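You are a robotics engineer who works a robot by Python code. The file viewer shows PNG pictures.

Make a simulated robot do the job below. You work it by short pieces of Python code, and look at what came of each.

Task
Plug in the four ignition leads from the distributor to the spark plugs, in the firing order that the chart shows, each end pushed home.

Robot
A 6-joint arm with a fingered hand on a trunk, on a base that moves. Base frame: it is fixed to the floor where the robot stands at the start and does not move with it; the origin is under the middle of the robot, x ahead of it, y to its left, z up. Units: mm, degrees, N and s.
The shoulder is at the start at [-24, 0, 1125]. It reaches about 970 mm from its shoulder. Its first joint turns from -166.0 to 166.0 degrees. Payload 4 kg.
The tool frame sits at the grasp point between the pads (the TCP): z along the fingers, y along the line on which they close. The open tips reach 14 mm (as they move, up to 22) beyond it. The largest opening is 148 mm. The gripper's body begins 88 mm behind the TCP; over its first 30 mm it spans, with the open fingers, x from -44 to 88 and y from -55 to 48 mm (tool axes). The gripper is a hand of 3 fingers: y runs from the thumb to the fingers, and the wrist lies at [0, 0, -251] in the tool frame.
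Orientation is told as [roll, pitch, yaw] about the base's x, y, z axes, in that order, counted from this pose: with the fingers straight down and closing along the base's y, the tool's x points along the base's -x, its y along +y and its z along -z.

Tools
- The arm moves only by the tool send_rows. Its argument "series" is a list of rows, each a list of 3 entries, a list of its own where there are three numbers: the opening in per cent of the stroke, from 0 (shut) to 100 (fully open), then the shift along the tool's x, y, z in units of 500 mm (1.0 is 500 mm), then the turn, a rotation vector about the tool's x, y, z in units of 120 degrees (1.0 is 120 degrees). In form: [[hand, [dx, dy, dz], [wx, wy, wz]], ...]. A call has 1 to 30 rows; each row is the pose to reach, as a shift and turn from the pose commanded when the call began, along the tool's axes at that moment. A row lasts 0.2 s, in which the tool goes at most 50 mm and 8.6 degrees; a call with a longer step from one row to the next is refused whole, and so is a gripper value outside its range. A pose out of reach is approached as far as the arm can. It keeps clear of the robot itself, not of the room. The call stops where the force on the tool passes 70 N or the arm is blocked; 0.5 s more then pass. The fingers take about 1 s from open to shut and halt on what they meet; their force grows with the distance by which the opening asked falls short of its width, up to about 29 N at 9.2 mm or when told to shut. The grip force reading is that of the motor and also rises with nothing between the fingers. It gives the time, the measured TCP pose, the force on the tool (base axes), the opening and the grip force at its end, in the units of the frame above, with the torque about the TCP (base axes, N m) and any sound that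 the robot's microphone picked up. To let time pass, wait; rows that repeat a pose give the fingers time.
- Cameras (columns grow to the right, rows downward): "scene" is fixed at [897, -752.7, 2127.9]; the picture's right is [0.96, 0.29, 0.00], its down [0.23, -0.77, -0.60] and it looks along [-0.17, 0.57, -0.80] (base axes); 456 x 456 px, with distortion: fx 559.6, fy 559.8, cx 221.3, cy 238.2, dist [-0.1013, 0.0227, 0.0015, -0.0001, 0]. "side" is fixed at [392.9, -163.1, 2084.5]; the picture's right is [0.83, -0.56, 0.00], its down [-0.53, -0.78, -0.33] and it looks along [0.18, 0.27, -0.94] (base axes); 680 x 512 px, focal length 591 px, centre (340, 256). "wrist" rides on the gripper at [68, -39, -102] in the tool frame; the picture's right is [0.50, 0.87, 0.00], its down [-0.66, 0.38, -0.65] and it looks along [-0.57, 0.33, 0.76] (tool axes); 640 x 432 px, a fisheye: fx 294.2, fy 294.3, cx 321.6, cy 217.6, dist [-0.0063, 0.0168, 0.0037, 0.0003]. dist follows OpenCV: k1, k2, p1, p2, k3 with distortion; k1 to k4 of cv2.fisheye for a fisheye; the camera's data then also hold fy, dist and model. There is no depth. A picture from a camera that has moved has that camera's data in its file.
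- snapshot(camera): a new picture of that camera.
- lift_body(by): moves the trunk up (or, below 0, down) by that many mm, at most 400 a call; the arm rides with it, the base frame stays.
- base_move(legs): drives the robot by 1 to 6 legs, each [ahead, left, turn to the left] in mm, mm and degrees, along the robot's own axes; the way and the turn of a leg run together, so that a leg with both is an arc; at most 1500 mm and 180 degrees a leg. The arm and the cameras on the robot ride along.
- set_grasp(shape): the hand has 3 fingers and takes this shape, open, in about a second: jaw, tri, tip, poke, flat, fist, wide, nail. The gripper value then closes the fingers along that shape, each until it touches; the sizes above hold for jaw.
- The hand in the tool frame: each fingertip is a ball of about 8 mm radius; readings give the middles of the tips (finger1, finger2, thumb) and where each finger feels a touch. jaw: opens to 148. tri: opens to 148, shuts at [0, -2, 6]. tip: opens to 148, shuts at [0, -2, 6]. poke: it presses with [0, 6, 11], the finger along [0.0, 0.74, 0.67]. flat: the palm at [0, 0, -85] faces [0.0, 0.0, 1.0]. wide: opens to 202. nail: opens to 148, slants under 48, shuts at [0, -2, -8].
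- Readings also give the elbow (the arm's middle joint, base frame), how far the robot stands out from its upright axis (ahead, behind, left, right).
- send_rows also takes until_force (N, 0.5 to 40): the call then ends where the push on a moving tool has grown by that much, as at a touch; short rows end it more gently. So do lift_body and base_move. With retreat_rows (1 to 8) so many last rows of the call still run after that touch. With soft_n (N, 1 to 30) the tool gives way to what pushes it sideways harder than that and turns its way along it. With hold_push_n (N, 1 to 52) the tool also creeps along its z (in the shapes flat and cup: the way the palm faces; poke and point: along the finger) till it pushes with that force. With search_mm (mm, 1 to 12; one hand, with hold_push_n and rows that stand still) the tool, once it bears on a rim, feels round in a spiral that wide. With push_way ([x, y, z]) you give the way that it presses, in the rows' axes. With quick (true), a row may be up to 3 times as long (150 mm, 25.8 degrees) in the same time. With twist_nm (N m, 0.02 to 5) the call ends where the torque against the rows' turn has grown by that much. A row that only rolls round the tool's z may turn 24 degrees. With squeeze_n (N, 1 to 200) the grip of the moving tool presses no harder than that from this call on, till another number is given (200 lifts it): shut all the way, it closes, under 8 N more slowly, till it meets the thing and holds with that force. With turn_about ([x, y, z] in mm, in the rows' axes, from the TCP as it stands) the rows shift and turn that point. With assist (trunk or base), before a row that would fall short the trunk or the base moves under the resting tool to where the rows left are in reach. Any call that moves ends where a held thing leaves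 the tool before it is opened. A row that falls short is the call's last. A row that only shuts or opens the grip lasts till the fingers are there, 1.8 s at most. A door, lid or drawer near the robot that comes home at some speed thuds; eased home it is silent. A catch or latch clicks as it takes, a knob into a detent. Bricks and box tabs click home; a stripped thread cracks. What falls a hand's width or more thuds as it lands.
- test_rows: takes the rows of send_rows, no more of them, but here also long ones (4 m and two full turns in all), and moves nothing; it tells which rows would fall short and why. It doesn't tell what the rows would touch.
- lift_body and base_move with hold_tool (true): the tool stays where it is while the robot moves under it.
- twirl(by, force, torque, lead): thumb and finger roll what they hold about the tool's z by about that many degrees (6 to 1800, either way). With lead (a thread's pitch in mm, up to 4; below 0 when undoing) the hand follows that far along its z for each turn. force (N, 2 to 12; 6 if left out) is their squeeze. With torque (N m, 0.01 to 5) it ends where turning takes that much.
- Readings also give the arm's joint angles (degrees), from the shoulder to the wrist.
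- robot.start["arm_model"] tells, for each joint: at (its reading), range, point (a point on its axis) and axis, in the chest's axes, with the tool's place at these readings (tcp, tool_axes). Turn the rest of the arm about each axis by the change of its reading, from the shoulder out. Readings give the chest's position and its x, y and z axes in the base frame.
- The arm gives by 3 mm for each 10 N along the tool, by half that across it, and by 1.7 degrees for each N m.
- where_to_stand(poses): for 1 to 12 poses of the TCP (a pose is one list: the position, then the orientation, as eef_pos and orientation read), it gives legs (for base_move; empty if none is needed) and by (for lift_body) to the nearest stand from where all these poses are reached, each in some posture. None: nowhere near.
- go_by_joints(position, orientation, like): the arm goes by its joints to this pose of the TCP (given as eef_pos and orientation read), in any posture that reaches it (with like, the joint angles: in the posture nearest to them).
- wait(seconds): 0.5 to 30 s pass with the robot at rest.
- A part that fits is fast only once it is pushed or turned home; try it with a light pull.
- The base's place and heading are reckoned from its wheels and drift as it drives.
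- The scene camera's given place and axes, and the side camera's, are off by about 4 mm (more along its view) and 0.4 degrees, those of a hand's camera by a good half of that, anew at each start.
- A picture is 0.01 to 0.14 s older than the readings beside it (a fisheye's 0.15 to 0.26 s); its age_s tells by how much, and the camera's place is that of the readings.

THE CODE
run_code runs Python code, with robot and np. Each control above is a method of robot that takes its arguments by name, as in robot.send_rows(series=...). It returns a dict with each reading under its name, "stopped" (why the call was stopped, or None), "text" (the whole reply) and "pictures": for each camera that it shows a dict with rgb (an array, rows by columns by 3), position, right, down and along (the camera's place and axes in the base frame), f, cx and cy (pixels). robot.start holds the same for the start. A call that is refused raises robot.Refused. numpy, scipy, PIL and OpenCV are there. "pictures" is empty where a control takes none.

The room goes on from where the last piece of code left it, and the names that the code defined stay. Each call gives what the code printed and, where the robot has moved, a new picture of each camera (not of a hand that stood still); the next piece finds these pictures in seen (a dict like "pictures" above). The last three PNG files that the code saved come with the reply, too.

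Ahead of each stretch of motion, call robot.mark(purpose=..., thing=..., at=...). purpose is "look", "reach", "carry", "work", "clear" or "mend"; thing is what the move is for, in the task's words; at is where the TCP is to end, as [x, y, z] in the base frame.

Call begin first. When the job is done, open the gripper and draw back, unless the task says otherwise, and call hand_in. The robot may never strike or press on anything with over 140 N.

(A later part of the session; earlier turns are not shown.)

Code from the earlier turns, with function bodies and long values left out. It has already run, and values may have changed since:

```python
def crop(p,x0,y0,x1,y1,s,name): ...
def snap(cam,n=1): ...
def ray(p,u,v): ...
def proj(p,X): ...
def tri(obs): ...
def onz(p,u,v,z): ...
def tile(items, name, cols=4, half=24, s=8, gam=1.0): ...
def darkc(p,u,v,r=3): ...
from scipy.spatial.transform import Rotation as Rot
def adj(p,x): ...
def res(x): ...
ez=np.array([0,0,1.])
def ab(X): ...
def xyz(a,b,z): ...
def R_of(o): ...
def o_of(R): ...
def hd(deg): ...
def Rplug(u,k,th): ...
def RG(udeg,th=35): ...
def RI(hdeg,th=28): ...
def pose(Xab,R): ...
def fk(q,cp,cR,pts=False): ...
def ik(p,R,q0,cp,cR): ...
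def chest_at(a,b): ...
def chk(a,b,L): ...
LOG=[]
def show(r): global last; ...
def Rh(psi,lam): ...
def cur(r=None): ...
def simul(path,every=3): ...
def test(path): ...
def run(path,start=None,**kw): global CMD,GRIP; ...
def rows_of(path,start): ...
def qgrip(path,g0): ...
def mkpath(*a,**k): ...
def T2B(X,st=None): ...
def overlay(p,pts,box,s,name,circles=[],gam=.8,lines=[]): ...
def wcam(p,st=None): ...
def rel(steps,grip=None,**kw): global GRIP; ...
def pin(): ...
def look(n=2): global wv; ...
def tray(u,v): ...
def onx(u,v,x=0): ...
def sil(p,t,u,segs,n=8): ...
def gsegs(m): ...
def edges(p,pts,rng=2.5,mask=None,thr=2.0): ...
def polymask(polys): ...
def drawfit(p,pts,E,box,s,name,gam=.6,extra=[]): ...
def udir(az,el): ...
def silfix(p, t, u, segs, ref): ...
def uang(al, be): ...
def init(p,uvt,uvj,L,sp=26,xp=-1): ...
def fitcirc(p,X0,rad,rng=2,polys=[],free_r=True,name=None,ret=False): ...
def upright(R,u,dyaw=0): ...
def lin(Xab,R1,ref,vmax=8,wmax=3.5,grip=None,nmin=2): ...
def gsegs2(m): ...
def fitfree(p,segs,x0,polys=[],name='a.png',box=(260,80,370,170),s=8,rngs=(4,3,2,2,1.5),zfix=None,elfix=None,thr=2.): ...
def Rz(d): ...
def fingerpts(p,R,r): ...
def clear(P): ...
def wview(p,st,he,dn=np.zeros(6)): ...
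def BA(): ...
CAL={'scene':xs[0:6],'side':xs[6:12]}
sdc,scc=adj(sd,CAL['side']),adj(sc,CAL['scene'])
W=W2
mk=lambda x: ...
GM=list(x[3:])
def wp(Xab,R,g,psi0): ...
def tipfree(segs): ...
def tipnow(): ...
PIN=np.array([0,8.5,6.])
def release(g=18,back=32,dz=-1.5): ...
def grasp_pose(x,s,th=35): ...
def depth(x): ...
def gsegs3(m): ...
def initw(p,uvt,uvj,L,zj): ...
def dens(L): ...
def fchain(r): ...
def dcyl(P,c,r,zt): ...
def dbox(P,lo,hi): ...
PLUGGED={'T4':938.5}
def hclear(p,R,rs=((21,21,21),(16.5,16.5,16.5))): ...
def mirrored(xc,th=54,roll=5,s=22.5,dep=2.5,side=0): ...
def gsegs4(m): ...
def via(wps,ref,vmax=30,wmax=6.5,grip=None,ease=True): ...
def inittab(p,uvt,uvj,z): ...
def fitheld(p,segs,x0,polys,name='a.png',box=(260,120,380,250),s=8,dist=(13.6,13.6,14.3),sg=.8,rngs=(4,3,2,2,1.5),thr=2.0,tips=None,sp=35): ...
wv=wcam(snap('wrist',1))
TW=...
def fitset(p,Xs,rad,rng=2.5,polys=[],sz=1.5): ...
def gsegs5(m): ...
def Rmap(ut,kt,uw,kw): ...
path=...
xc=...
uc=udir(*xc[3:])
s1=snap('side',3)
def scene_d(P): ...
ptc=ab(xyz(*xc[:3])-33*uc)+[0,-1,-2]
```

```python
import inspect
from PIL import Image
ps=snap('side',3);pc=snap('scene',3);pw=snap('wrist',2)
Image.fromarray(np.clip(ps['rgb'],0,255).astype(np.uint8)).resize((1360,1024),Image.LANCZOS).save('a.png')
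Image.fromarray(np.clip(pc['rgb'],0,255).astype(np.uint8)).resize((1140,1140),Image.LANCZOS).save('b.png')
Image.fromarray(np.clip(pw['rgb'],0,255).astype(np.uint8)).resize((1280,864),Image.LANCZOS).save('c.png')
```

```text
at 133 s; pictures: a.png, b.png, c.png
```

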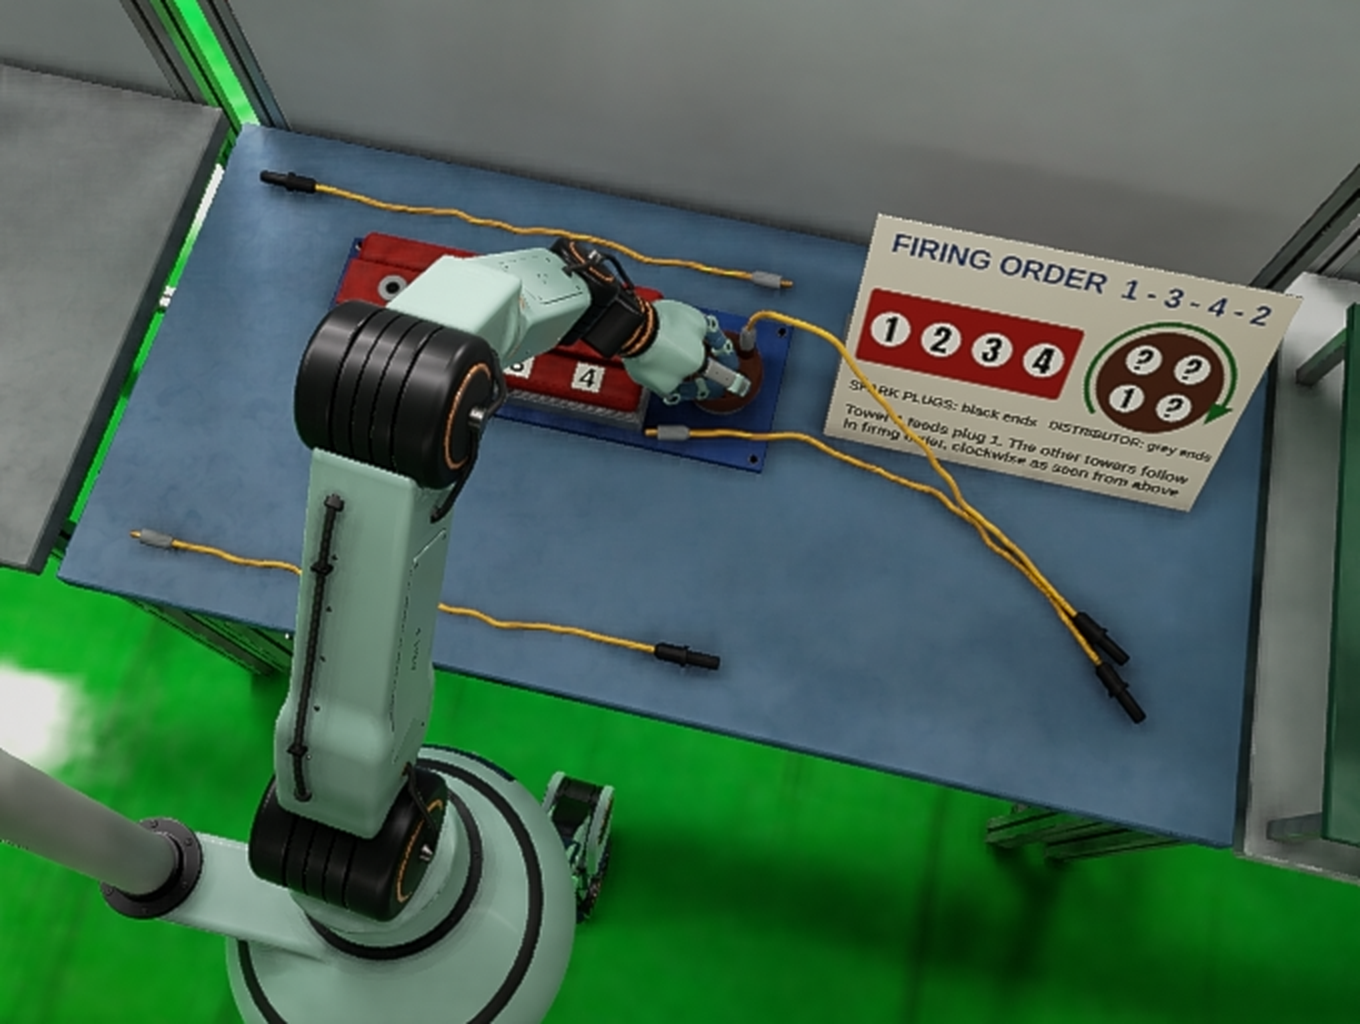

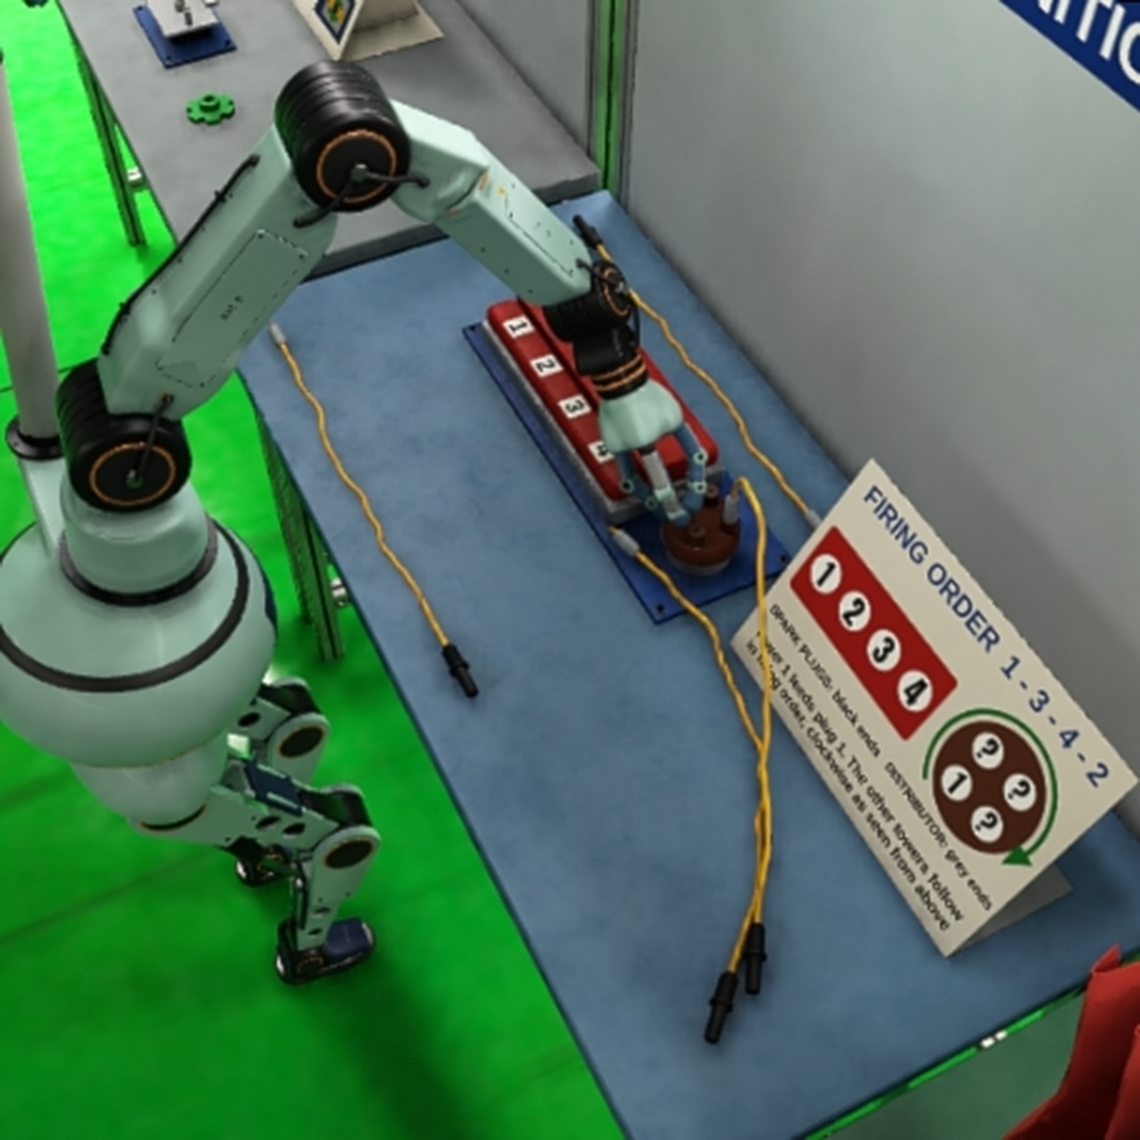

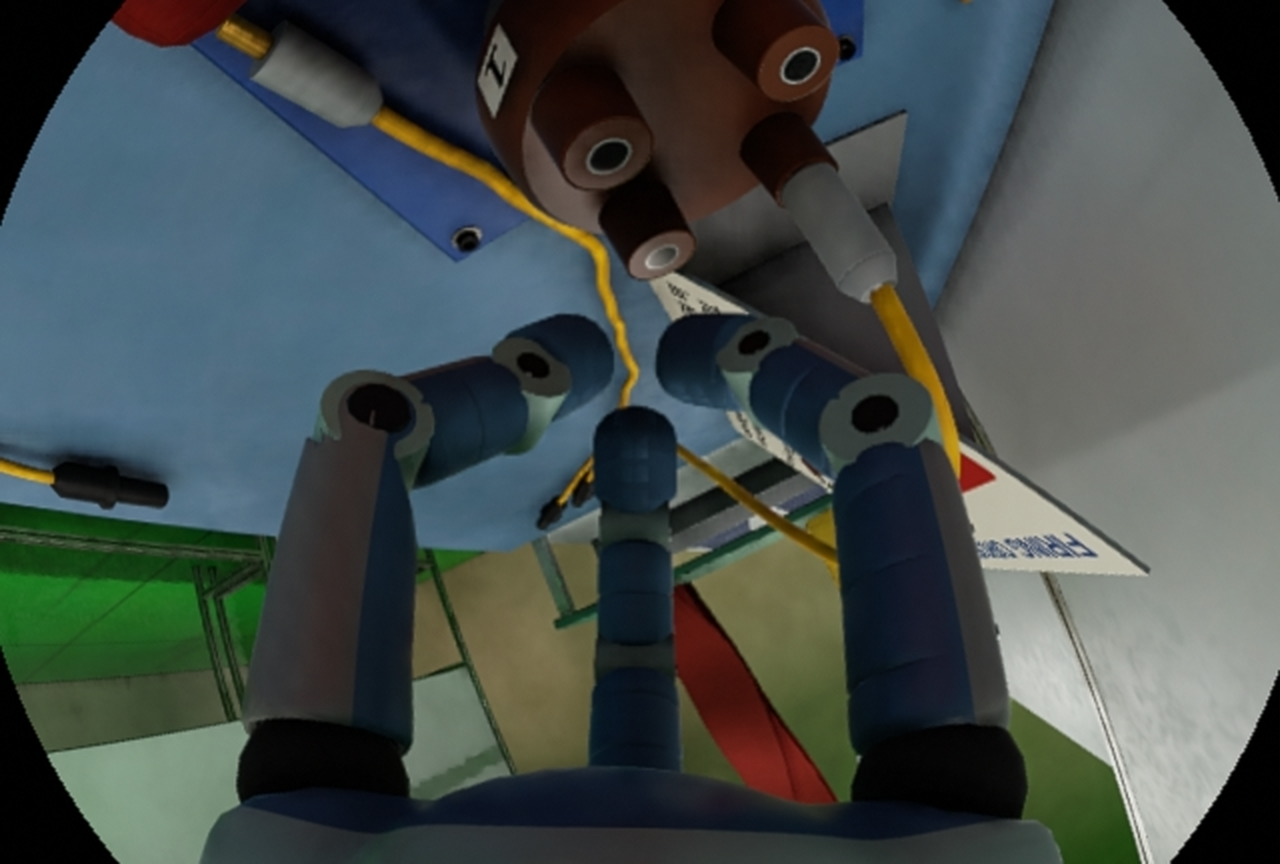

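```python
for i,r in enumerate(LOG):
    t=np.array(r['fingertips'])
    print(i,r['time_s'],ab(r['eef_pos']).round(0),'w',r['gripper_width'],'gf',r['gripper_force'],r.get('shape'),t.round(1).tolist(),'F',ab(r['ft_force']).round(0),(r.get('stopped') or '')[:25],[k for k in r if 'touch' in k], r.get('touch',''))
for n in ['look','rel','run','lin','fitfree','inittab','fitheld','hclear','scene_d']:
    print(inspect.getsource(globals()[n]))
```

```text
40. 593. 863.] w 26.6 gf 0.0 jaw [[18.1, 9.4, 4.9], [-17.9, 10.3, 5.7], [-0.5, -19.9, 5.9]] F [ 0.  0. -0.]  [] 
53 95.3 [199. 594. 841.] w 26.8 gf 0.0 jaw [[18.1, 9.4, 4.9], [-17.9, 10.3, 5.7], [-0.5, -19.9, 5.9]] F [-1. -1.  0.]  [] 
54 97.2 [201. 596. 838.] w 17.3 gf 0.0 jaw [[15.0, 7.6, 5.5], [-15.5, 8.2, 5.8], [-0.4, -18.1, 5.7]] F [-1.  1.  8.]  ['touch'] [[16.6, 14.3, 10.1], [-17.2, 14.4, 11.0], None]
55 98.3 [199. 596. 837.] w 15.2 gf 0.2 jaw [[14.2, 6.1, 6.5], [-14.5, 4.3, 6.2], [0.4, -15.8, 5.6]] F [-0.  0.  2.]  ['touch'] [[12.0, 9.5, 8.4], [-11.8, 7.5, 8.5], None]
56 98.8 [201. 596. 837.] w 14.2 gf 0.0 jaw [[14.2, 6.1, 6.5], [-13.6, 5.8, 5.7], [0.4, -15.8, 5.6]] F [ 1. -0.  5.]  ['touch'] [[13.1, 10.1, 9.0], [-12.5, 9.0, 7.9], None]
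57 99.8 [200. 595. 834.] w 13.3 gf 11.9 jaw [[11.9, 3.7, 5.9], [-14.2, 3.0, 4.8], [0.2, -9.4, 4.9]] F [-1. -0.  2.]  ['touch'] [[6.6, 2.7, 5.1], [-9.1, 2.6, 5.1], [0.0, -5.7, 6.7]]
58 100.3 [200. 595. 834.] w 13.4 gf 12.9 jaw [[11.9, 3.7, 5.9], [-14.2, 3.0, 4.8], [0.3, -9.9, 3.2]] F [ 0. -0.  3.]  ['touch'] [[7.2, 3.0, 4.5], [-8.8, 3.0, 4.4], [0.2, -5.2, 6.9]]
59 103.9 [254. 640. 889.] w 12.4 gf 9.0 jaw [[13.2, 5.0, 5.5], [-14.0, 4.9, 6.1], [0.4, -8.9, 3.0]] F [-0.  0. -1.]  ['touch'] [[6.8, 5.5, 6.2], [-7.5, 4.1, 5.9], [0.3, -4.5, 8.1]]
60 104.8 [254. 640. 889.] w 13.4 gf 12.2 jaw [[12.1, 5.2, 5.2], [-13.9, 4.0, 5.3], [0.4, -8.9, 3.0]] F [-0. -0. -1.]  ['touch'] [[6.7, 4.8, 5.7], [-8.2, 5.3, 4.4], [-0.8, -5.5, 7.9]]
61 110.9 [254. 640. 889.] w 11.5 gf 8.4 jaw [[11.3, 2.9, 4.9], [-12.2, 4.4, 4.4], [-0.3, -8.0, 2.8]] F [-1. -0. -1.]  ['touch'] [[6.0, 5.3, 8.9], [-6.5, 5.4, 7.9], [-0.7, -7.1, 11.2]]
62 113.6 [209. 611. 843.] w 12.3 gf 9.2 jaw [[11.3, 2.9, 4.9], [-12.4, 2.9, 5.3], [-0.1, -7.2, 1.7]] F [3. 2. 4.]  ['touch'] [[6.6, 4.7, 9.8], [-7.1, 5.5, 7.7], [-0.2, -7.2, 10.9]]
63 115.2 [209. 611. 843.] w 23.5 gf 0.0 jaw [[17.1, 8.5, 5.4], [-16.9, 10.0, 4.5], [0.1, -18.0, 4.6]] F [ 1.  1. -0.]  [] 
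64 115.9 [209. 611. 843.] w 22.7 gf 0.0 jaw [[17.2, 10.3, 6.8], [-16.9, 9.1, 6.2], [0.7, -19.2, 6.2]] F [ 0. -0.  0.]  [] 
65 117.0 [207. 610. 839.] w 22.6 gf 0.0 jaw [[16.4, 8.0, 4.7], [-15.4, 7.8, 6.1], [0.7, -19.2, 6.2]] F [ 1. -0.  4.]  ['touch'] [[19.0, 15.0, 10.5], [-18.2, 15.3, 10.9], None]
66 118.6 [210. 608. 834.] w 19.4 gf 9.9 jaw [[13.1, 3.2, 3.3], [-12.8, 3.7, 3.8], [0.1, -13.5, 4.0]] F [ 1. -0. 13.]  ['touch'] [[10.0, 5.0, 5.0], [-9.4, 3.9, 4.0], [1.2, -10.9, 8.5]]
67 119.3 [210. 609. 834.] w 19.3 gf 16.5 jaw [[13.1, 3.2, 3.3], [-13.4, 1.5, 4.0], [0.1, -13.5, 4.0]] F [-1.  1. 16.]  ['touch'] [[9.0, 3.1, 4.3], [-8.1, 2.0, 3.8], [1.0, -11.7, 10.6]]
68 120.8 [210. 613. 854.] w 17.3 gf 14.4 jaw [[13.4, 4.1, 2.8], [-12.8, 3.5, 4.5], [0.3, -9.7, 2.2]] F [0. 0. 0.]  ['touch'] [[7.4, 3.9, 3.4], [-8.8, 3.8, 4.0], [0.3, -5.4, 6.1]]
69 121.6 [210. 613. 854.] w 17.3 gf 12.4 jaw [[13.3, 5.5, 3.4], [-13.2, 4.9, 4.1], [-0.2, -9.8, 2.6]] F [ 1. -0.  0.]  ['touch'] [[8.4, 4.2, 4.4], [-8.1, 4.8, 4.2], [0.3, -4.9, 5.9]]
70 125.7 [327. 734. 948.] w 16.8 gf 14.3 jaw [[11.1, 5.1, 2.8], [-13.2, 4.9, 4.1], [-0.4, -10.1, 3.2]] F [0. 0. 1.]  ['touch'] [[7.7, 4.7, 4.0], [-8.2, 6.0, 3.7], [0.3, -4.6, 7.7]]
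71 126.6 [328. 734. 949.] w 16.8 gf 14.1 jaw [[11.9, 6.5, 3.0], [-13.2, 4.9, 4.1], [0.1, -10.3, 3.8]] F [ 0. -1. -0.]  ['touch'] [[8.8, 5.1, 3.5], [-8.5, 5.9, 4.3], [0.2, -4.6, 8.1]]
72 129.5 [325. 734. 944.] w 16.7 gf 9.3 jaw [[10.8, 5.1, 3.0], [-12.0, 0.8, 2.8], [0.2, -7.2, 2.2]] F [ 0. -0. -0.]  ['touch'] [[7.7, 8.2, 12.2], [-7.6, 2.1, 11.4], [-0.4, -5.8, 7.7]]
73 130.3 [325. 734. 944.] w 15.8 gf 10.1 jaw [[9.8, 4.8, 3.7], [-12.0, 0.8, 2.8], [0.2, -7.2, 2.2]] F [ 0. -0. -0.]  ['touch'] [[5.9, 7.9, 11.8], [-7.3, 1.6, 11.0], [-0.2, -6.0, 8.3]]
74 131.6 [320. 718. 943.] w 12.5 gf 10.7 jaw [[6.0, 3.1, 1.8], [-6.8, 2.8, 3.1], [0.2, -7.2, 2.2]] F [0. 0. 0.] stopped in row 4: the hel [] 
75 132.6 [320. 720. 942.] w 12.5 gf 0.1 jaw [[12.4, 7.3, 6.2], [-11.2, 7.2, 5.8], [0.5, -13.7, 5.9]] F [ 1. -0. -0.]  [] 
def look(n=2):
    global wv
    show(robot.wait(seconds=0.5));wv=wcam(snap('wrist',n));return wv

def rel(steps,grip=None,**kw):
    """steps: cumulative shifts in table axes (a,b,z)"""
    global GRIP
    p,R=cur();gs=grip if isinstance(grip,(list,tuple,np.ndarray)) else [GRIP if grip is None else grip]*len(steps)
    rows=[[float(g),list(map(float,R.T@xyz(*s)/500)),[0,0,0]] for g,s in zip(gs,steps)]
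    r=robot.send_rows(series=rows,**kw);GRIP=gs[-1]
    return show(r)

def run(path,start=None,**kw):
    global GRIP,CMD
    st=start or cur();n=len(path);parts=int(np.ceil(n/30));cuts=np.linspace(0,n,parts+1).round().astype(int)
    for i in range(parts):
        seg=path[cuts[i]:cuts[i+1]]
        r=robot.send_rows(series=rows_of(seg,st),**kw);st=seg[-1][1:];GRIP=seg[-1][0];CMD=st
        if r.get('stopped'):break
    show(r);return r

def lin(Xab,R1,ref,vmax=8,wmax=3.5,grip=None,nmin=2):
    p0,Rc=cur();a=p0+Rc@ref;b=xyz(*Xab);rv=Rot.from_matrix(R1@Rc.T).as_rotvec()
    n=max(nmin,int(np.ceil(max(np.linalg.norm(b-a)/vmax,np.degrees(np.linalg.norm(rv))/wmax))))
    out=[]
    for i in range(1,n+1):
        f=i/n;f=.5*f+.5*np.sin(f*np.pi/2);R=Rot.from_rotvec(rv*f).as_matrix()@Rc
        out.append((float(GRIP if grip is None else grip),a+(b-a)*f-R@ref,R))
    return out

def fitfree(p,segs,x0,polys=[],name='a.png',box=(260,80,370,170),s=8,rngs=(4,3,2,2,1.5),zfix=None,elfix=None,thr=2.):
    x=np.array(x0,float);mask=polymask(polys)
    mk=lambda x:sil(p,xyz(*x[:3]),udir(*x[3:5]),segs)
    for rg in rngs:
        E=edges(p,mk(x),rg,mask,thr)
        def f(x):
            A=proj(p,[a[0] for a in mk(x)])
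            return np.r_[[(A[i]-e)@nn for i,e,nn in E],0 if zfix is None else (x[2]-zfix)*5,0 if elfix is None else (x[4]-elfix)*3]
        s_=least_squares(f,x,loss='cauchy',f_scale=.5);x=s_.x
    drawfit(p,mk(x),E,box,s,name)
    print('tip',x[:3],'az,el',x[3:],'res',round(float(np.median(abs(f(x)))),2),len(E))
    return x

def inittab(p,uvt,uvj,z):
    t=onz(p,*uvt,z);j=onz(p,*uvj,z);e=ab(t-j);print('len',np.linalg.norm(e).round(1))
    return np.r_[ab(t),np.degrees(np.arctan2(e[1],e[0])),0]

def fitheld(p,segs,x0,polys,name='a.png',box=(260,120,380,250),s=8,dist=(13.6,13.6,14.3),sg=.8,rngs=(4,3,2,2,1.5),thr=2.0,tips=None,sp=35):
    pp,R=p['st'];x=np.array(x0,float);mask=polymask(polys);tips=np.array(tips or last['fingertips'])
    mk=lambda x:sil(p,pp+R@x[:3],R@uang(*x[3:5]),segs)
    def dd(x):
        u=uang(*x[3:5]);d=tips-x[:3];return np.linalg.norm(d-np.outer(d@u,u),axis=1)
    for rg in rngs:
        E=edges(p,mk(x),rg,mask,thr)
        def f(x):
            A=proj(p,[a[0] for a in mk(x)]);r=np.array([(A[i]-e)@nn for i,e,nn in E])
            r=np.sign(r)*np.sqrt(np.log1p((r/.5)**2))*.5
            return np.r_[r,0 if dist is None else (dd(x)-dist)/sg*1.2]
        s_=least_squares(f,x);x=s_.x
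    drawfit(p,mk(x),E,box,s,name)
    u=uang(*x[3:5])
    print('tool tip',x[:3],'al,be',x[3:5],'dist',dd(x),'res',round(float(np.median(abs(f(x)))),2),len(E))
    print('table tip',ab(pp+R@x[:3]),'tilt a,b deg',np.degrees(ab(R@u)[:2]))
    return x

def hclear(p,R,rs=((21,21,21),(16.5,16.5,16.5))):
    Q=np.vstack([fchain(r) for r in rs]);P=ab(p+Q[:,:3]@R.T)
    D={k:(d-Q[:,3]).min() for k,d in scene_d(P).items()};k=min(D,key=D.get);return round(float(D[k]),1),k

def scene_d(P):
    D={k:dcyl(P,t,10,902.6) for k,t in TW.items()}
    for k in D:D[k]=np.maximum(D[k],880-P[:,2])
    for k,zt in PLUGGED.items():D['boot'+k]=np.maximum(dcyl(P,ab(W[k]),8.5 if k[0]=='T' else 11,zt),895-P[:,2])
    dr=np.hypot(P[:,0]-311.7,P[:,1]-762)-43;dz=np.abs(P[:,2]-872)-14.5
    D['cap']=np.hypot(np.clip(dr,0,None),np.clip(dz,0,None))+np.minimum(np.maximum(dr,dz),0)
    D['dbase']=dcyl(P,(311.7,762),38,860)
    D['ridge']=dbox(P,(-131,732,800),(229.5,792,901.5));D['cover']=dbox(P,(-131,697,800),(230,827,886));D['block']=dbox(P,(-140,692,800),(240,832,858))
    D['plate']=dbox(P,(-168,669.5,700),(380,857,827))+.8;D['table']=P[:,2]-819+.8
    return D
at 133 s; pictures: none, as the robot has not moved
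```

```python
for i,r in enumerate(LOG[:53]):
    t=np.array(r['fingertips'])
    print(i,r['time_s'],ab(r['eef_pos']).round(0),'w',r['gripper_width'],'gf',r['gripper_force'],r.get('shape'),t.round(1).tolist(),ab(r['ft_force']).round(0),(r.get('stopped') or '')[:12], r.get('touch',''))
```

```text
0 2.8 [ 110.  557. 1111.] w 148.0 gf 0.0 jaw [[70.8, 40.7, 5.6], [-70.7, 40.9, 5.4], [0.7, -82.3, 5.3]] [ 0. -1.  0.]  
1 8.2 [175. 571. 882.] w 30.4 gf 0.0 jaw [[19.2, 10.8, 5.8], [-19.0, 10.9, 6.3], [-0.4, -23.4, 6.6]] [-1.  0.  1.]  
2 8.7 [175. 571. 882.] w 31.1 gf 0.1 jaw [[21.7, 12.4, 5.8], [-21.0, 12.4, 6.5], [0.5, -24.1, 6.3]] [-0. -1. -1.]  
3 10.0 [165. 574. 852.] w 31.1 gf 0.0 jaw [[21.7, 12.4, 5.8], [-21.0, 12.4, 6.5], [0.5, -24.1, 6.3]] [ 1. -1.  1.]  
4 12.6 [166. 574. 841.] w 31.1 gf 0.0 jaw [[21.7, 12.4, 5.8], [-21.0, 12.4, 6.5], [0.5, -24.1, 6.3]] [0. 0. 1.]  [[24.1, 19.7, 11.4], [-23.8, 19.0, 11.3], None]
5 13.1 [166. 574. 841.] w 31.3 gf 0.0 jaw [[21.7, 12.4, 5.8], [-21.0, 12.4, 6.5], [0.5, -24.1, 6.3]] [-0. -0.  0.]  [[23.6, 19.3, 11.6], [-24.0, 18.9, 11.3], None]
6 14.2 [163. 575. 838.] w 24.7 gf 29.1 jaw [[11.7, 1.3, 0.9], [-11.8, 2.9, 2.4], [-0.2, -8.2, -1.0]] [1. 0. 1.]  [[6.9, 3.9, 5.7], [-8.2, 4.4, 3.8], [-0.6, -4.6, 4.3]]
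7 14.7 [163. 575. 838.] w 24.6 gf 29.1 jaw [[11.7, 1.3, 0.9], [-11.8, 2.9, 2.4], [-0.2, -8.2, -1.0]] [1. 0. 0.]  [[6.7, 4.0, 5.6], [-8.0, 4.5, 4.6], [-1.1, -5.3, 3.0]]
8 16.4 [168. 575. 872.] w 23.7 gf 29.3 jaw [[11.9, 2.5, 2.4], [-13.2, 4.4, 2.2], [0.3, -7.1, -0.7]] [-0. -1. -1.]  [[6.5, 4.2, 5.8], [-7.2, 4.4, 4.5], [-1.1, -4.1, 4.5]]
9 16.9 [168. 575. 872.] w 23.6 gf 28.9 jaw [[11.5, 3.0, 1.9], [-13.2, 4.4, 2.2], [0.3, -7.1, -0.7]] [ 0.  0. -0.]  [[6.9, 5.2, 5.9], [-8.1, 5.5, 5.5], [-0.9, -4.3, 4.0]]
10 20.7 [325. 788. 958.] w 23.6 gf 28.9 jaw [[9.7, 5.0, 1.5], [-13.7, 1.8, 1.7], [-0.7, -6.3, -2.2]] [ 1.  0. -1.]  [[5.5, 4.8, 6.6], [-9.0, 3.3, 6.8], [1.5, -3.9, 5.2]]
11 21.2 [325. 788. 958.] w 23.6 gf 28.6 jaw [[9.7, 5.0, 1.5], [-13.7, 1.8, 1.7], [-0.7, -6.3, -2.2]] [ 1. -0. -0.]  [[6.4, 5.3, 6.9], [-8.7, 2.0, 7.4], [0.9, -3.8, 5.6]]
12 22.7 [320. 789. 947.] w 23.5 gf 29.1 jaw [[8.0, 6.8, 1.3], [-14.1, -3.4, 1.3], [0.0, -4.3, -2.5]] [-0.  1. -1.]  [[4.2, 6.4, 5.4], [-9.9, -2.2, 8.0], [-3.0, -3.8, 5.0]]
13 23.5 [320. 789. 947.] w 0.2 gf 6.5 jaw [[8.1, 5.0, 5.7], [-8.1, 5.4, 6.9], [-0.5, -7.0, 5.2]] [-0. -0.  1.]  
14 24.0 [320. 789. 947.] w 0.2 gf 29.1 jaw [[5.2, 4.2, 4.9], [-4.0, 4.7, 5.0], [-0.5, -5.5, 5.1]] [ 1. -0. -0.]  
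15 24.7 [320. 789. 947.] w 0.2 gf 28.6 jaw [[5.2, 4.2, 4.9], [-4.0, 4.7, 5.0], [-0.5, -5.5, 5.1]] [-0.  2. -0.] stopped in r 
16 25.2 [320. 789. 947.] w 0.2 gf 28.9 jaw [[5.2, 4.2, 4.9], [-4.0, 4.7, 5.0], [-0.5, -5.5, 5.1]] [-0. -1. -0.]  
17 30.0 [331. 791. 951.] w 31.3 gf 0.1 jaw [[20.5, 12.4, 6.6], [-19.7, 13.0, 6.1], [-0.4, -24.1, 5.6]] [ 0. -0.  0.]  
18 30.5 [331. 791. 951.] w 31.3 gf 0.0 jaw [[20.5, 12.4, 6.6], [-19.7, 13.0, 6.1], [-0.4, -24.1, 5.6]] [ 0. -0.  1.]  
19 32.0 [324. 800. 923.] w 31.3 gf 0.0 jaw [[20.5, 12.4, 6.6], [-19.7, 13.0, 6.1], [-0.4, -24.1, 5.6]] [-0. -0. -1.]  
20 32.5 [325. 800. 923.] w 31.3 gf 0.1 jaw [[20.5, 12.4, 6.6], [-19.7, 13.0, 6.1], [-0.4, -24.1, 5.6]] [-1. -0.  1.]  
21 33.5 [325. 799. 923.] w 19.7 gf 6.5 jaw [[13.1, 6.6, 3.9], [-13.9, 7.7, 5.0], [0.2, -14.1, 3.7]] [ 1.  1. -1.]  [[7.9, 6.0, 3.7], [-9.0, 6.3, 4.5], [-1.4, -8.5, 7.6]]
22 34.3 [325. 799. 923.] w 19.1 gf 2.1 jaw [[13.5, 7.9, 4.5], [-15.2, 7.7, 4.6], [1.0, -13.8, 4.7]] [ 0. -1. -1.]  [[7.7, 5.9, 4.6], [-9.0, 7.1, 4.1], [-1.1, -9.0, 9.3]]
23 39.8 [325. 799. 923.] w 18.6 gf 15.1 jaw [[13.6, 5.9, 3.6], [-12.5, 7.1, 2.9], [-0.2, -12.3, 4.3]] [-1. -0.  1.]  [[8.0, 5.6, 4.2], [-8.0, 6.7, 4.6], [-0.3, -7.0, 7.1]]
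24 40.5 [325. 799. 923.] w 18.1 gf 12.9 jaw [[13.6, 5.9, 3.6], [-14.1, 6.6, 4.7], [-0.1, -12.1, 4.8]] [-0.  1.  1.]  [[7.7, 5.5, 4.6], [-8.1, 6.8, 4.9], [-1.1, -6.3, 6.2]]
25 45.3 [326. 789. 951.] w 17.4 gf 10.4 jaw [[13.1, 7.6, 4.6], [-14.1, 7.5, 5.0], [-0.1, -12.1, 4.8]] [-0. -1. -1.]  [[7.9, 7.1, 3.6], [-7.4, 8.4, 4.7], [-1.5, -5.2, 8.8]]
26 46.1 [326. 789. 951.] w 17.5 gf 12.1 jaw [[13.2, 7.6, 4.4], [-12.6, 8.4, 4.7], [0.9, -11.0, 3.9]] [ 0.  0. -1.]  [[7.7, 7.4, 3.6], [-8.9, 8.1, 5.1], [0.1, -7.1, 7.3]]
27 52.5 [324. 788. 931.] w 17.9 gf 12.9 jaw [[13.3, 7.1, 4.0], [-12.8, 8.0, 3.8], [-0.1, -11.3, 4.1]] [0. 0. 1.] stopped in r [[7.9, 7.6, 4.0], [-8.4, 7.7, 3.6], [0.5, -5.8, 7.7]]
28 53.0 [324. 787. 931.] w 17.8 gf 12.7 jaw [[13.3, 7.1, 4.0], [-12.8, 8.0, 3.8], [-0.1, -11.3, 4.1]] [-1.  1.  3.]  [[8.0, 8.3, 4.0], [-7.5, 8.1, 4.0], [0.1, -5.9, 8.5]]
29 55.7 [324. 789. 922.] w 18.5 gf 14.4 jaw [[12.8, 10.4, 3.7], [-12.6, 10.5, 3.6], [-0.4, -10.2, 2.9]] [-1.  1. 15.]  [[7.5, 9.8, 4.3], [-8.2, 9.5, 4.8], [0.1, -4.8, 7.9]]
30 56.2 [324. 789. 922.] w 18.8 gf 15.2 jaw [[12.8, 10.4, 3.7], [-12.6, 10.5, 3.6], [-0.4, -10.2, 2.9]] [-0.  1. 14.]  [[8.0, 10.7, 4.2], [-7.7, 10.2, 4.7], [-0.3, -5.2, 7.5]]
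31 57.9 [326. 787. 926.] w 17.6 gf 11.5 jaw [[12.6, 6.9, 4.1], [-12.7, 6.9, 3.5], [0.5, -11.9, 3.7]] [-2.  1. -4.]  [[7.9, 7.0, 4.6], [-7.2, 8.8, 4.0], [0.0, -7.1, 8.0]]
32 59.4 [305. 796. 950.] w 27.0 gf 0.1 jaw [[17.2, 10.0, 5.6], [-18.0, 9.8, 6.0], [0.8, -21.1, 5.9]] [ 1. -0.  1.]  
33 63.1 [188. 514. 861.] w 27.7 gf 0.0 jaw [[18.9, 10.5, 5.7], [-18.0, 9.8, 6.0], [0.8, -21.1, 5.9]] [ 0. -1.  0.]  
34 63.6 [188. 514. 861.] w 27.7 gf 0.0 jaw [[18.9, 10.5, 5.7], [-18.0, 9.8, 6.0], [0.8, -21.1, 5.9]] [0. 0. 0.]  
35 64.4 [188. 515. 842.] w 27.7 gf 0.1 jaw [[18.9, 10.5, 5.7], [-18.0, 9.8, 6.0], [0.8, -21.1, 5.9]] [-1. -0. -1.]  
36 65.9 [187. 515. 837.] w 20.5 gf 4.7 jaw [[14.7, 6.0, 5.0], [-13.4, 5.0, 4.5], [0.0, -12.5, 2.9]] [0. 0. 1.]  [[9.1, 7.1, 5.1], [-6.8, 7.2, 4.9], None]
37 67.0 [188. 516. 838.] w 17.8 gf 0.0 jaw [[16.5, 8.5, 5.7], [-15.6, 8.2, 6.1], [0.4, -16.6, 6.3]] [0. 1. 6.]  [[13.9, 11.9, 9.0], [-16.5, 14.4, 11.7], None]
38 68.5 [187. 516. 837.] w 10.9 gf 14.5 jaw [[14.3, 6.3, 5.5], [-11.7, 4.5, 5.4], [-0.2, -8.4, 5.3]] [-1.  1.  2.]  [[8.6, 6.8, 6.5], [-7.4, 5.1, 4.7], [0.9, -4.0, 8.5]]
39 69.0 [186. 516. 837.] w 10.9 gf 14.0 jaw [[14.3, 6.3, 5.5], [-11.7, 4.5, 5.4], [-0.2, -8.4, 5.3]] [-1.  1.  2.]  [[9.0, 6.7, 6.1], [-7.0, 5.5, 4.6], [1.4, -4.0, 7.7]]
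40 72.8 [323. 737. 950.] w 9.3 gf 13.9 jaw [[12.8, 5.8, 4.1], [-9.6, 4.8, 4.6], [0.4, -2.9, 3.3]] [-0.  0.  1.]  [[7.9, 8.4, 9.3], [-4.9, 7.1, 7.0], None]
41 73.6 [323. 737. 950.] w 8.3 gf 12.5 jaw [[8.7, 3.8, 2.7], [-7.9, 5.4, 3.5], [0.6, -2.9, 2.1]] [0. 0. 0.]  
42 75.5 [323. 737. 950.] w 0.2 gf 14.2 jaw [[6.3, 5.8, 6.3], [-5.9, 4.4, 7.6], [-0.6, -3.0, 6.3]] [0. 0. 1.]  
43 77.8 [268. 772. 928.] w 25.7 gf 0.1 jaw [[18.2, 10.1, 5.7], [-17.1, 9.3, 5.8], [0.7, -21.3, 6.0]] [ 0. -0. -0.]  
44 78.3 [268. 772. 928.] w 25.7 gf 0.0 jaw [[18.2, 10.1, 5.7], [-17.1, 9.3, 5.8], [0.7, -21.3, 6.0]] [-1.  1.  0.]  
45 80.0 [267. 768. 900.] w 26.1 gf 0.1 jaw [[18.2, 10.1, 5.7], [-18.2, 10.8, 5.3], [0.7, -21.3, 6.0]] [-0.  1.  1.]  [[15.3, 11.4, 15.0], [-12.0, 8.1, 9.2], None]
46 81.3 [267. 769. 901.] w 22.7 gf 18.6 jaw [[12.6, 8.3, 4.3], [-11.1, 6.4, 2.9], [-0.3, -15.4, 3.7]] [ 0. -0.  2.]  [[10.2, 3.2, 4.2], [-8.1, 6.3, 8.0], [1.7, -10.0, 3.9]]
47 81.8 [267. 769. 901.] w 22.8 gf 22.2 jaw [[12.6, 8.3, 4.3], [-11.1, 6.0, 3.2], [-0.3, -15.4, 3.7]] [ 0. -1.  3.]  [[9.9, 2.4, 4.1], [-7.0, 5.7, 8.0], [2.1, -9.9, 4.1]]
48 84.7 [232. 597. 846.] w 22.3 gf 26.2 jaw [[12.9, 7.2, 3.0], [-9.0, 5.9, 2.3], [0.5, -14.0, 3.2]] [-0. -0. -0.]  [[10.5, 3.5, 2.8], [-6.4, 5.0, 8.1], [1.8, -10.1, 2.6]]
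49 86.9 [233. 595. 838.] w 22.5 gf 26.2 jaw [[12.9, 7.2, 3.0], [-9.0, 5.9, 2.3], [0.0, -14.7, 4.4]] [-1.  0.  1.] stopped in r [[11.3, 3.1, 2.5], [-6.6, 4.6, 7.2], [2.2, -11.2, 2.4]]
50 88.2 [232. 597. 851.] w 27.4 gf 0.1 jaw [[15.1, 8.5, 3.1], [-10.8, 6.3, 2.5], [-0.1, -16.6, 3.9]] [-0. -0. -1.]  [[10.8, 3.0, 3.3], None, [4.3, -10.8, 2.9]]
51 93.3 [240. 593. 863.] w 24.6 gf 0.0 jaw [[17.3, 10.0, 5.2], [-16.8, 9.9, 5.6], [-0.8, -20.1, 6.4]] [ 0. -0.  1.]  
52 93.8 [240. 593. 863.] w 26.6 gf 0.0 jaw [[18.1, 9.4, 4.9], [-17.9, 10.3, 5.7], [-0.5, -19.9, 5.9]] [ 0.  0. -0.]
at 133 s; pictures: none, as the robot has not moved
```

```python
def hbody():
    Q=[]
    for z,r in((-98,38),(-112,38),(-128,36),(-160,30),(-200,32),(-250,40)):
        for t in np.radians(np.arange(0,360,30)):Q.append([r*np.cos(t),r*np.sin(t),z,10])
    Q.append([68,-39,-104,22]);Q.append([55,-32,-112,20])
    return np.array(Q)
HB=hbody()
def scene2(P):
    D=scene_d(P)
    n=np.array([0,-(1067-819),(865-730)]);n=n/np.linalg.norm(n)
    d=(P-[441,730,819])@n
    D['sign']=np.where(P[:,0]>441,d,np.hypot(np.clip(d,0,None),441-P[:,0]))
    D['wall']=1000-P[:,1]
    return D
def hc(p,R,rs=(21,16.5),skip=(),n=3):
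    Q=np.vstack([fchain((r,r,r)) for r in rs]+[HB]);P=ab(p+Q[:,:3]@R.T)
    D={k:(d-Q[:,3]) for k,d in scene2(P).items() if k not in skip}
    ks=sorted(D,key=lambda k:D[k].min())[:n]
    return [(k,round(float(D[k].min()),1),Q[D[k].argmin(),:3].round().astype(int).tolist()) for k in ks]
def RP(psi,th):return Rplug(hd(psi),ez,th)
print(xc,uc)
for s in (29,):
  P0=np.array(xc[:3])-s*ab(udir(xc[3],0))
  for psi in (145,150,155,160,165):
    for th in (38,45,55):
        R=RP(psi,th);X=np.r_[P0[:2],837];p=xyz(*X)-R@PIN
        print(s,P0.round(1),psi,th,hc(p,R,(27,19),skip=('plate','table'),n=2))
tile([(ps,400,175),(pc,295,205)],'a.png',cols=2,half=75,s=5) if 0 else None
crop(ps,340,130,520,290,6,'a.png');crop(pc,240,175,340,335,6,'b.png')
```

```text
[ 240.3  682.6  837.6 -168.3    0. ] [-0.8  0.6  0. ]
29 [268.7 688.5 837.6] 145 38 [('block', 5.5, [0, -29, 4]), ('dbase', 11.8, [36, 21, -17])]
29 [268.7 688.5 837.6] 145 45 [('block', 1.4, [0, -29, 4]), ('cover', 9.0, [0, -29, 4])]
29 [268.7 688.5 837.6] 145 55 [('block', -4.2, [0, -29, 4]), ('cover', 5.4, [0, -29, 4])]
29 [268.7 688.5 837.6] 150 38 [('block', 4.8, [0, -29, 4]), ('cap', 7.9, [45, 26, -33])]
29 [268.7 688.5 837.6] 150 45 [('block', 0.5, [0, -29, 4]), ('cap', 4.4, [45, 26, -33])]
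29 [268.7 688.5 837.6] 150 55 [('block', -5.5, [0, -29, 4]), ('cap', 1.0, [45, 26, -33])]
29 [268.7 688.5 837.6] 155 38 [('cap', 3.4, [49, 28, -38]), ('dbase', 3.5, [42, 24, -27])]
29 [268.7 688.5 837.6] 155 45 [('cap', -0.6, [49, 28, -38]), ('block', -0.1, [0, -29, 4])]
29 [268.7 688.5 837.6] 155 55 [('block', -6.4, [0, -29, 4]), ('cap', -4.0, [45, 26, -33])]
29 [268.7 688.5 837.6] 160 38 [('dbase', -1.3, [45, 26, -33]), ('cap', -0.5, [44, 26, -38])]
29 [268.7 688.5 837.6] 160 45 [('cap', -5.6, [49, 28, -38]), ('dbase', -2.2, [45, 26, -33])]
29 [268.7 688.5 837.6] 160 55 [('cap', -9.3, [49, 28, -38]), ('block', -7.0, [0, -29, 4])]
29 [268.7 688.5 837.6] 165 38 [('dbase', -6.7, [49, 28, -38]), ('cap', -4.8, [45, 26, -48])]
29 [268.7 688.5 837.6] 165 45 [('cap', -8.5, [44, 26, -38]), ('dbase', -7.7, [49, 28, -38])]
29 [268.7 688.5 837.6] 165 55 [('cap', -14.3, [49, 28, -38]), ('dbase', -8.4, [45, 26, -33])]
at 133 s; pictures: a.png, b.png
```

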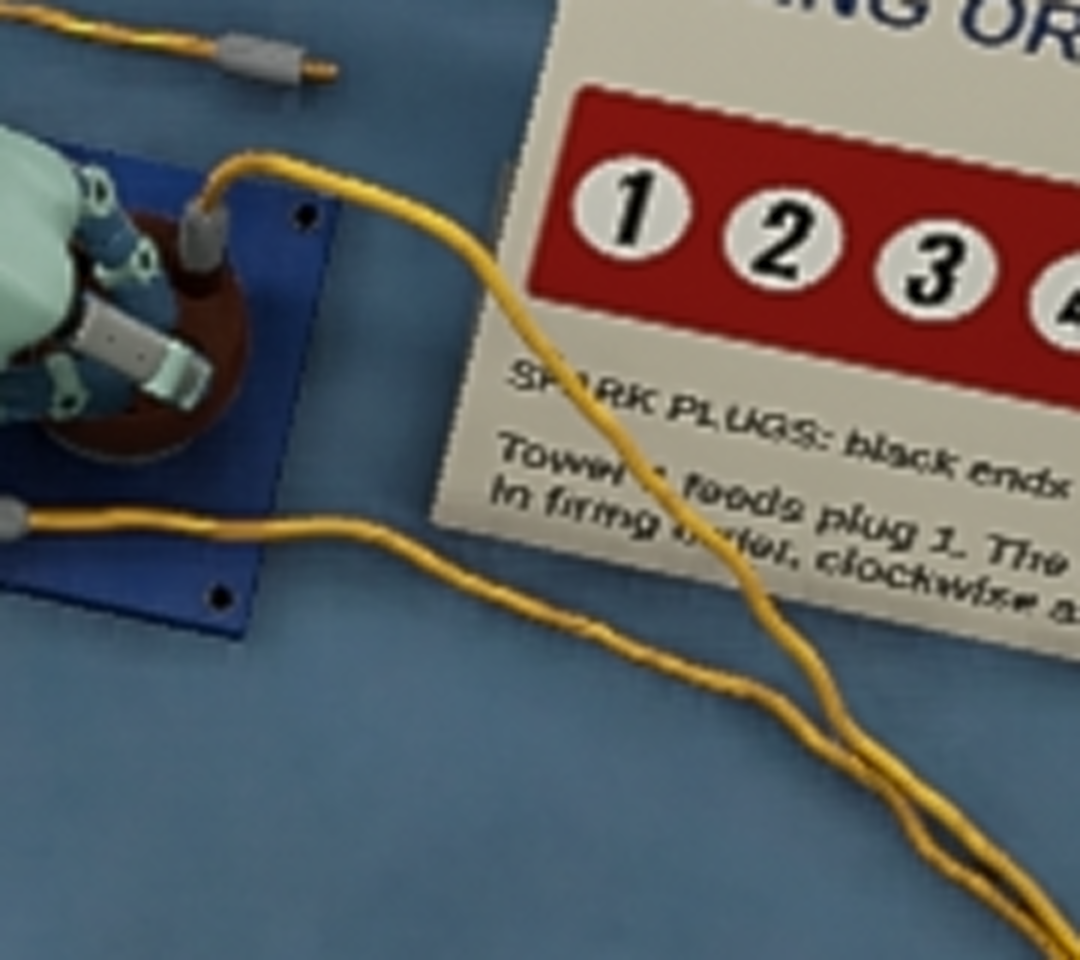

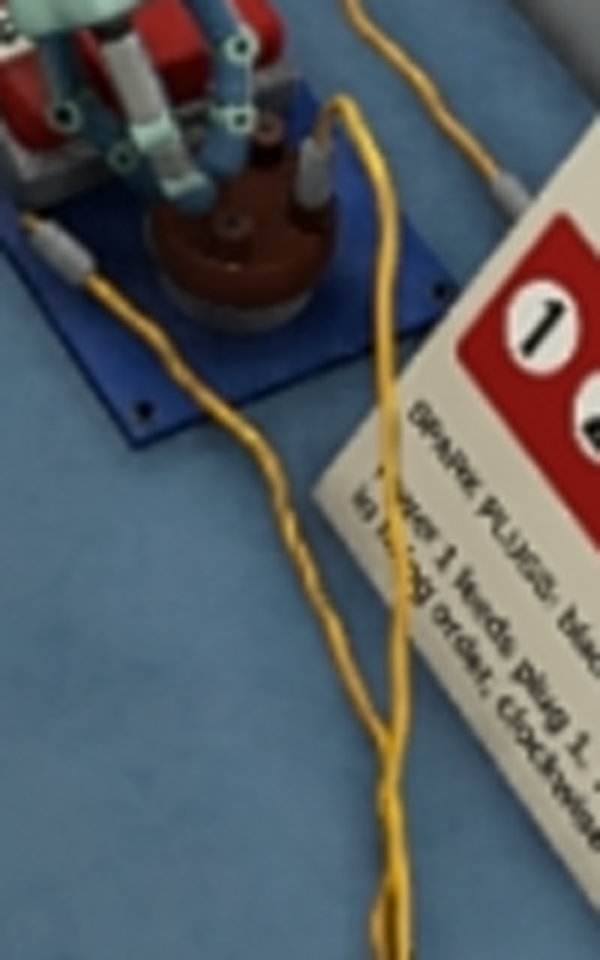

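```python
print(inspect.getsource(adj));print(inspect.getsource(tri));print(type(sdc),type(scc),CAL if 'CAL' in globals() else None)
def poly3(pa,A,pb,B):
    B=np.array(B,float);t=np.linspace(0,len(B)-1,300);Bf=np.c_[np.interp(t,range(len(B)),B[:,0]),np.interp(t,range(len(B)),B[:,1])]
    out=[]
    for u,v in A:
        zs=np.arange(815,1060,1.);X=np.array([onz(pa,u,v,z) for z in zs]);U=proj(pb,X)
        d=np.linalg.norm(U[:,None]-Bf[None],axis=2).min(1);i=d.argmin();out.append(np.r_[ab(X[i]),d[i]])
    return np.array(out)
A=np.array([(205,200),(250,160),(350,185),(460,245),(560,370),(640,475),(740,575),(830,700)])/6+[340,130]-.5
B=np.array([(320,130),(343,100),(370,150),(390,230),(385,330),(390,420),(397,520),(403,620),(397,740)])/6+[240,175]-.5
print(poly3(sdc,A,scc,B).round(1))
```

```text
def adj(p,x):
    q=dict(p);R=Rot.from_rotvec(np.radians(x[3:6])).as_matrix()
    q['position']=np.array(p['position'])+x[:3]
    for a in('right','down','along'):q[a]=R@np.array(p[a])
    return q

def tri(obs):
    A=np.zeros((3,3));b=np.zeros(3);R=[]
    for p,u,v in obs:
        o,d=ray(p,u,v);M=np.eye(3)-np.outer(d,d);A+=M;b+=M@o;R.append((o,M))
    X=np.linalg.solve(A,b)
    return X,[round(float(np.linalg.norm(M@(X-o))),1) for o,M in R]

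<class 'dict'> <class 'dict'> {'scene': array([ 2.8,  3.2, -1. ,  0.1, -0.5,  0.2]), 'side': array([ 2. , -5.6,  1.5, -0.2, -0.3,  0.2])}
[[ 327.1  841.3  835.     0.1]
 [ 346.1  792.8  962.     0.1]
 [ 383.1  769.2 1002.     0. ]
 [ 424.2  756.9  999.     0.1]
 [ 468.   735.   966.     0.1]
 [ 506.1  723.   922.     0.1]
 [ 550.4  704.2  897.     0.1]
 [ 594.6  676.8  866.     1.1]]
at 133 s; pictures: none, as the robot has not moved
```

```python
for uv in [(617,422),(628,225),(30,288),(122,63),(539,309),(562,331),(551,334),(571,360)]:print(uv,ab(onz(sdc,*uv,819 if uv[0]>600 or uv[0]<200 else 831)).round())
BC=np.array([[334,784,938],[346,787,965],[365,778,990],[383,769,1002],[424,757,999],[468,735,966],[506,720,925],[550,702,893],[595,677,860],[640,650,830]],float)
def dpoly(P,C):
    t=np.linspace(0,len(C)-1,len(C)*8);F=np.stack([np.interp(t,range(len(C)),C[:,i]) for i in range(3)],1)
    return np.linalg.norm(P[:,None]-F[None],axis=2).min(1)-3.5
CORDS={'B':BC}
_s2=scene2
def scene3(P):
    D=_s2(P)
    for k,C in CORDS.items():D['cord'+k]=dpoly(P,C)
    return D
scene2=scene3
for psi in (150,160,170,180):
  for b in (675,694):
    R=RP(psi,40);p=xyz(387,b,831)-R@PIN;print(psi,b,hc(p,R,(20,16.5),skip=('table',)))
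# the way from here to the hover over C grey
R1=RP(150,38);X1=np.array([270,688,837.])
print(pin(),cur()[1].round(2))
path=mkpath([(305,690,950,-170,0,16),(292,662,915,-200,40,24),(282,674,872,-210,52,26)],ref=PIN)
for i,(g,p,R) in enumerate(path):print(i,round(g),ab(p+R@PIN).round(),hc(p,R,(8+.74*g,),n=2))
simul(path)
print(np.abs(Rh(-210,52)-R1).max())
```

```text
(617, 422) [943. 378. 819.]
(628, 225) [934. 828. 819.]
(30, 288) [-351.  371.  819.]
(122, 63) [-358.  981.  819.]
(539, 309) [753. 577. 831.]
(562, 331) [807. 540. 831.]
(551, 334) [785. 528. 831.]
(571, 360) [832. 482. 831.]
150 675 [('plate', 2.2, [-16, 9, 4]), ('cordB', 3.6, [68, -39, -104]), ('sign', 36.5, [41, 24, -33])]
150 694 [('cordB', -5.8, [68, -39, -104]), ('plate', -5.0, [-19, 11, 4]), ('sign', 19.8, [41, 24, -33])]
160 675 [('cordB', 0.8, [68, -39, -104]), ('plate', 3.4, [-16, 9, 4]), ('sign', 27.6, [45, 26, -38])]
160 694 [('plate', -3.7, [-19, 11, 4]), ('cordB', -2.3, [55, -32, -112]), ('sign', 10.9, [45, 26, -38])]
170 675 [('plate', 4.2, [16, 9, 4]), ('cordB', 4.5, [55, -32, -112]), ('sign', 19.2, [45, 26, -38])]
170 694 [('plate', -0.9, [-19, 11, 4]), ('cordB', 2.2, [55, -32, -112]), ('sign', 2.6, [45, 26, -38])]
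180 675 [('plate', 1.7, [16, 9, 4]), ('cordB', 7.4, [36, 0, -128]), ('sign', 13.5, [45, 26, -38])]
180 694 [('cordB', -1.0, [15, 26, -160]), ('sign', 0.4, [45, 26, -38]), ('plate', 1.7, [16, 9, 4])]
[328.5 725.6 942.6] [[ 0.2  0.8  0.5]
 [ 0.9 -0.1 -0.3]
 [-0.2  0.6 -0.8]]
0 9 [326. 723. 944.] [('T1', 30.5, [0, -17, 4]), ('T2', 31.8, [14, 8, 4])]
1 9 [322. 717. 946.] [('T1', 34.5, [0, -17, 4]), ('T2', 35.9, [14, 8, 4])]
2 11 [318. 711. 948.] [('T1', 38.6, [0, -18, 4]), ('T2', 39.6, [16, 9, 4])]
3 11 [315. 706. 949.] [('T1', 41.4, [16, 9, 4]), ('T2', 42.9, [16, 9, 4])]
4 11 [312. 701. 950.] [('T1', 43.1, [16, 9, 4]), ('T2', 46.0, [16, 9, 4])]
5 15 [308. 696. 950.] [('T1', 44.2, [18, 10, 4]), ('T2', 47.8, [18, 10, 4])]
6 15 [306. 691. 950.] [('T1', 45.6, [18, 10, 4]), ('T2', 50.1, [18, 10, 4])]
7 15 [303. 687. 950.] [('T1', 46.9, [18, 10, 4]), ('cordB', 50.3, [44, 26, -38])]
8 18 [302. 682. 948.] [('T1', 46.5, [20, 12, 4]), ('cordB', 49.7, [46, 26, -38])]
9 18 [300. 677. 945.] [('T1', 46.6, [20, 12, 4]), ('T2', 51.6, [20, 12, 4])]
10 18 [299. 672. 940.] [('T1', 46.5, [20, 12, 4]), ('T2', 51.6, [20, 12, 4])]
11 21 [297. 668. 935.] [('T1', 44.7, [22, 13, 4]), ('cap', 47.7, [22, 13, 4])]
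12 21 [296. 665. 928.] [('T1', 44.2, [22, 13, 4]), ('cap', 44.4, [22, 13, 4])]
13 21 [294. 663. 921.] [('cap', 40.7, [22, 13, 4]), ('T1', 43.4, [22, 13, 4])]
14 26 [291. 662. 912.] [('cap', 33.3, [25, 15, 4]), ('T2', 37.8, [39, 23, -22])]
15 26 [287. 666. 895.] [('cap', 24.1, [27, 15, 1]), ('T2', 31.4, [42, 24, -27])]
16 26 [284. 671. 880.] [('cap', 19.4, [30, 17, -5]), ('dbase', 28.6, [25, 15, 4])]
17 26 [282. 674. 872.] [('cap', 17.5, [28, 16, -2]), ('dbase', 23.9, [25, 15, 4])]
0 [317. 717. 944.] [  7.  29.   0. 106. -57.  38.  96.] 0.0
3 [306. 703. 952.] [ 12.  27.   0. 101. -25.  40.  75.] 0.0
6 [297. 690. 956.] [19. 28.  0. 97.  1. 47. 60.] 0.0
9 [293. 677. 953.] [26. 31.  0. 94. 20. 56. 52.] 0.0
12 [292. 666. 938.] [34. 35.  0. 97. 39. 61. 45.] 0.0
15 [286. 667. 906.] [ 39.  41.   0. 101.  59.  63.  34.] 0.0
17 [282. 674. 882.] [ 40.  46.   0. 102.  67.  64.  29.] 0.0
rows 18 max joint step 11.1
2.220446049250313e-16
at 133 s; pictures: none, as the robot has not moved
```

```python
def RPr(psi,th,roll=0):return Rot.from_rotvec(hd(psi)*np.radians(-roll)).as_matrix()@RP(psi,th)
for psi in (150,165,180):
  for roll in (0,12):
    R=RPr(psi,42,roll);X=np.r_[np.array(TW['T1'])-12*ab(hd(psi))[:2],906.5];p=xyz(*X)-R@PIN
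    print(psi,roll,ab(R[:,0]).round(2),hc(p,R,(20,16.5)))
path=mkpath([(303,690,940,-172,2,16),(290,668,905,-200,40,24),(276,683,864,-210,52,26)],ref=PIN,wmax=7.8)
print([hc(p,R,(8+.74*g,),n=1)[0][:2] for g,p,R in path]);test(path)
robot.mark(purpose='mend',thing='grey end of the third lead (C)',at=[float(v) for v in path[-1][1]])
run(path);look()
Image.fromarray(wv['rgb']).resize((1280,864),Image.LANCZOS).save('c.png')
print(proj(wv,xyz(*xc[:3])),proj(wv,xyz(288.3,692.5,836)))
```

```text
Traceback (most recent call last):
  File "code79", line 4, in <module>
    R=RPr(psi,42,roll);X=np.r_[np.array(TW['T1'])-12*ab(hd(psi))[:2],906.5];p=xyz(*X)-R@PIN
                               ~~~~~~~~~~~~~~~~~~^~~~~~~~~~~~~~~~~~~
ValueError: operands could not be broadcast together with shapes (3,) (2,)
at 133 s; pictures: none, as the robot has not moved
```

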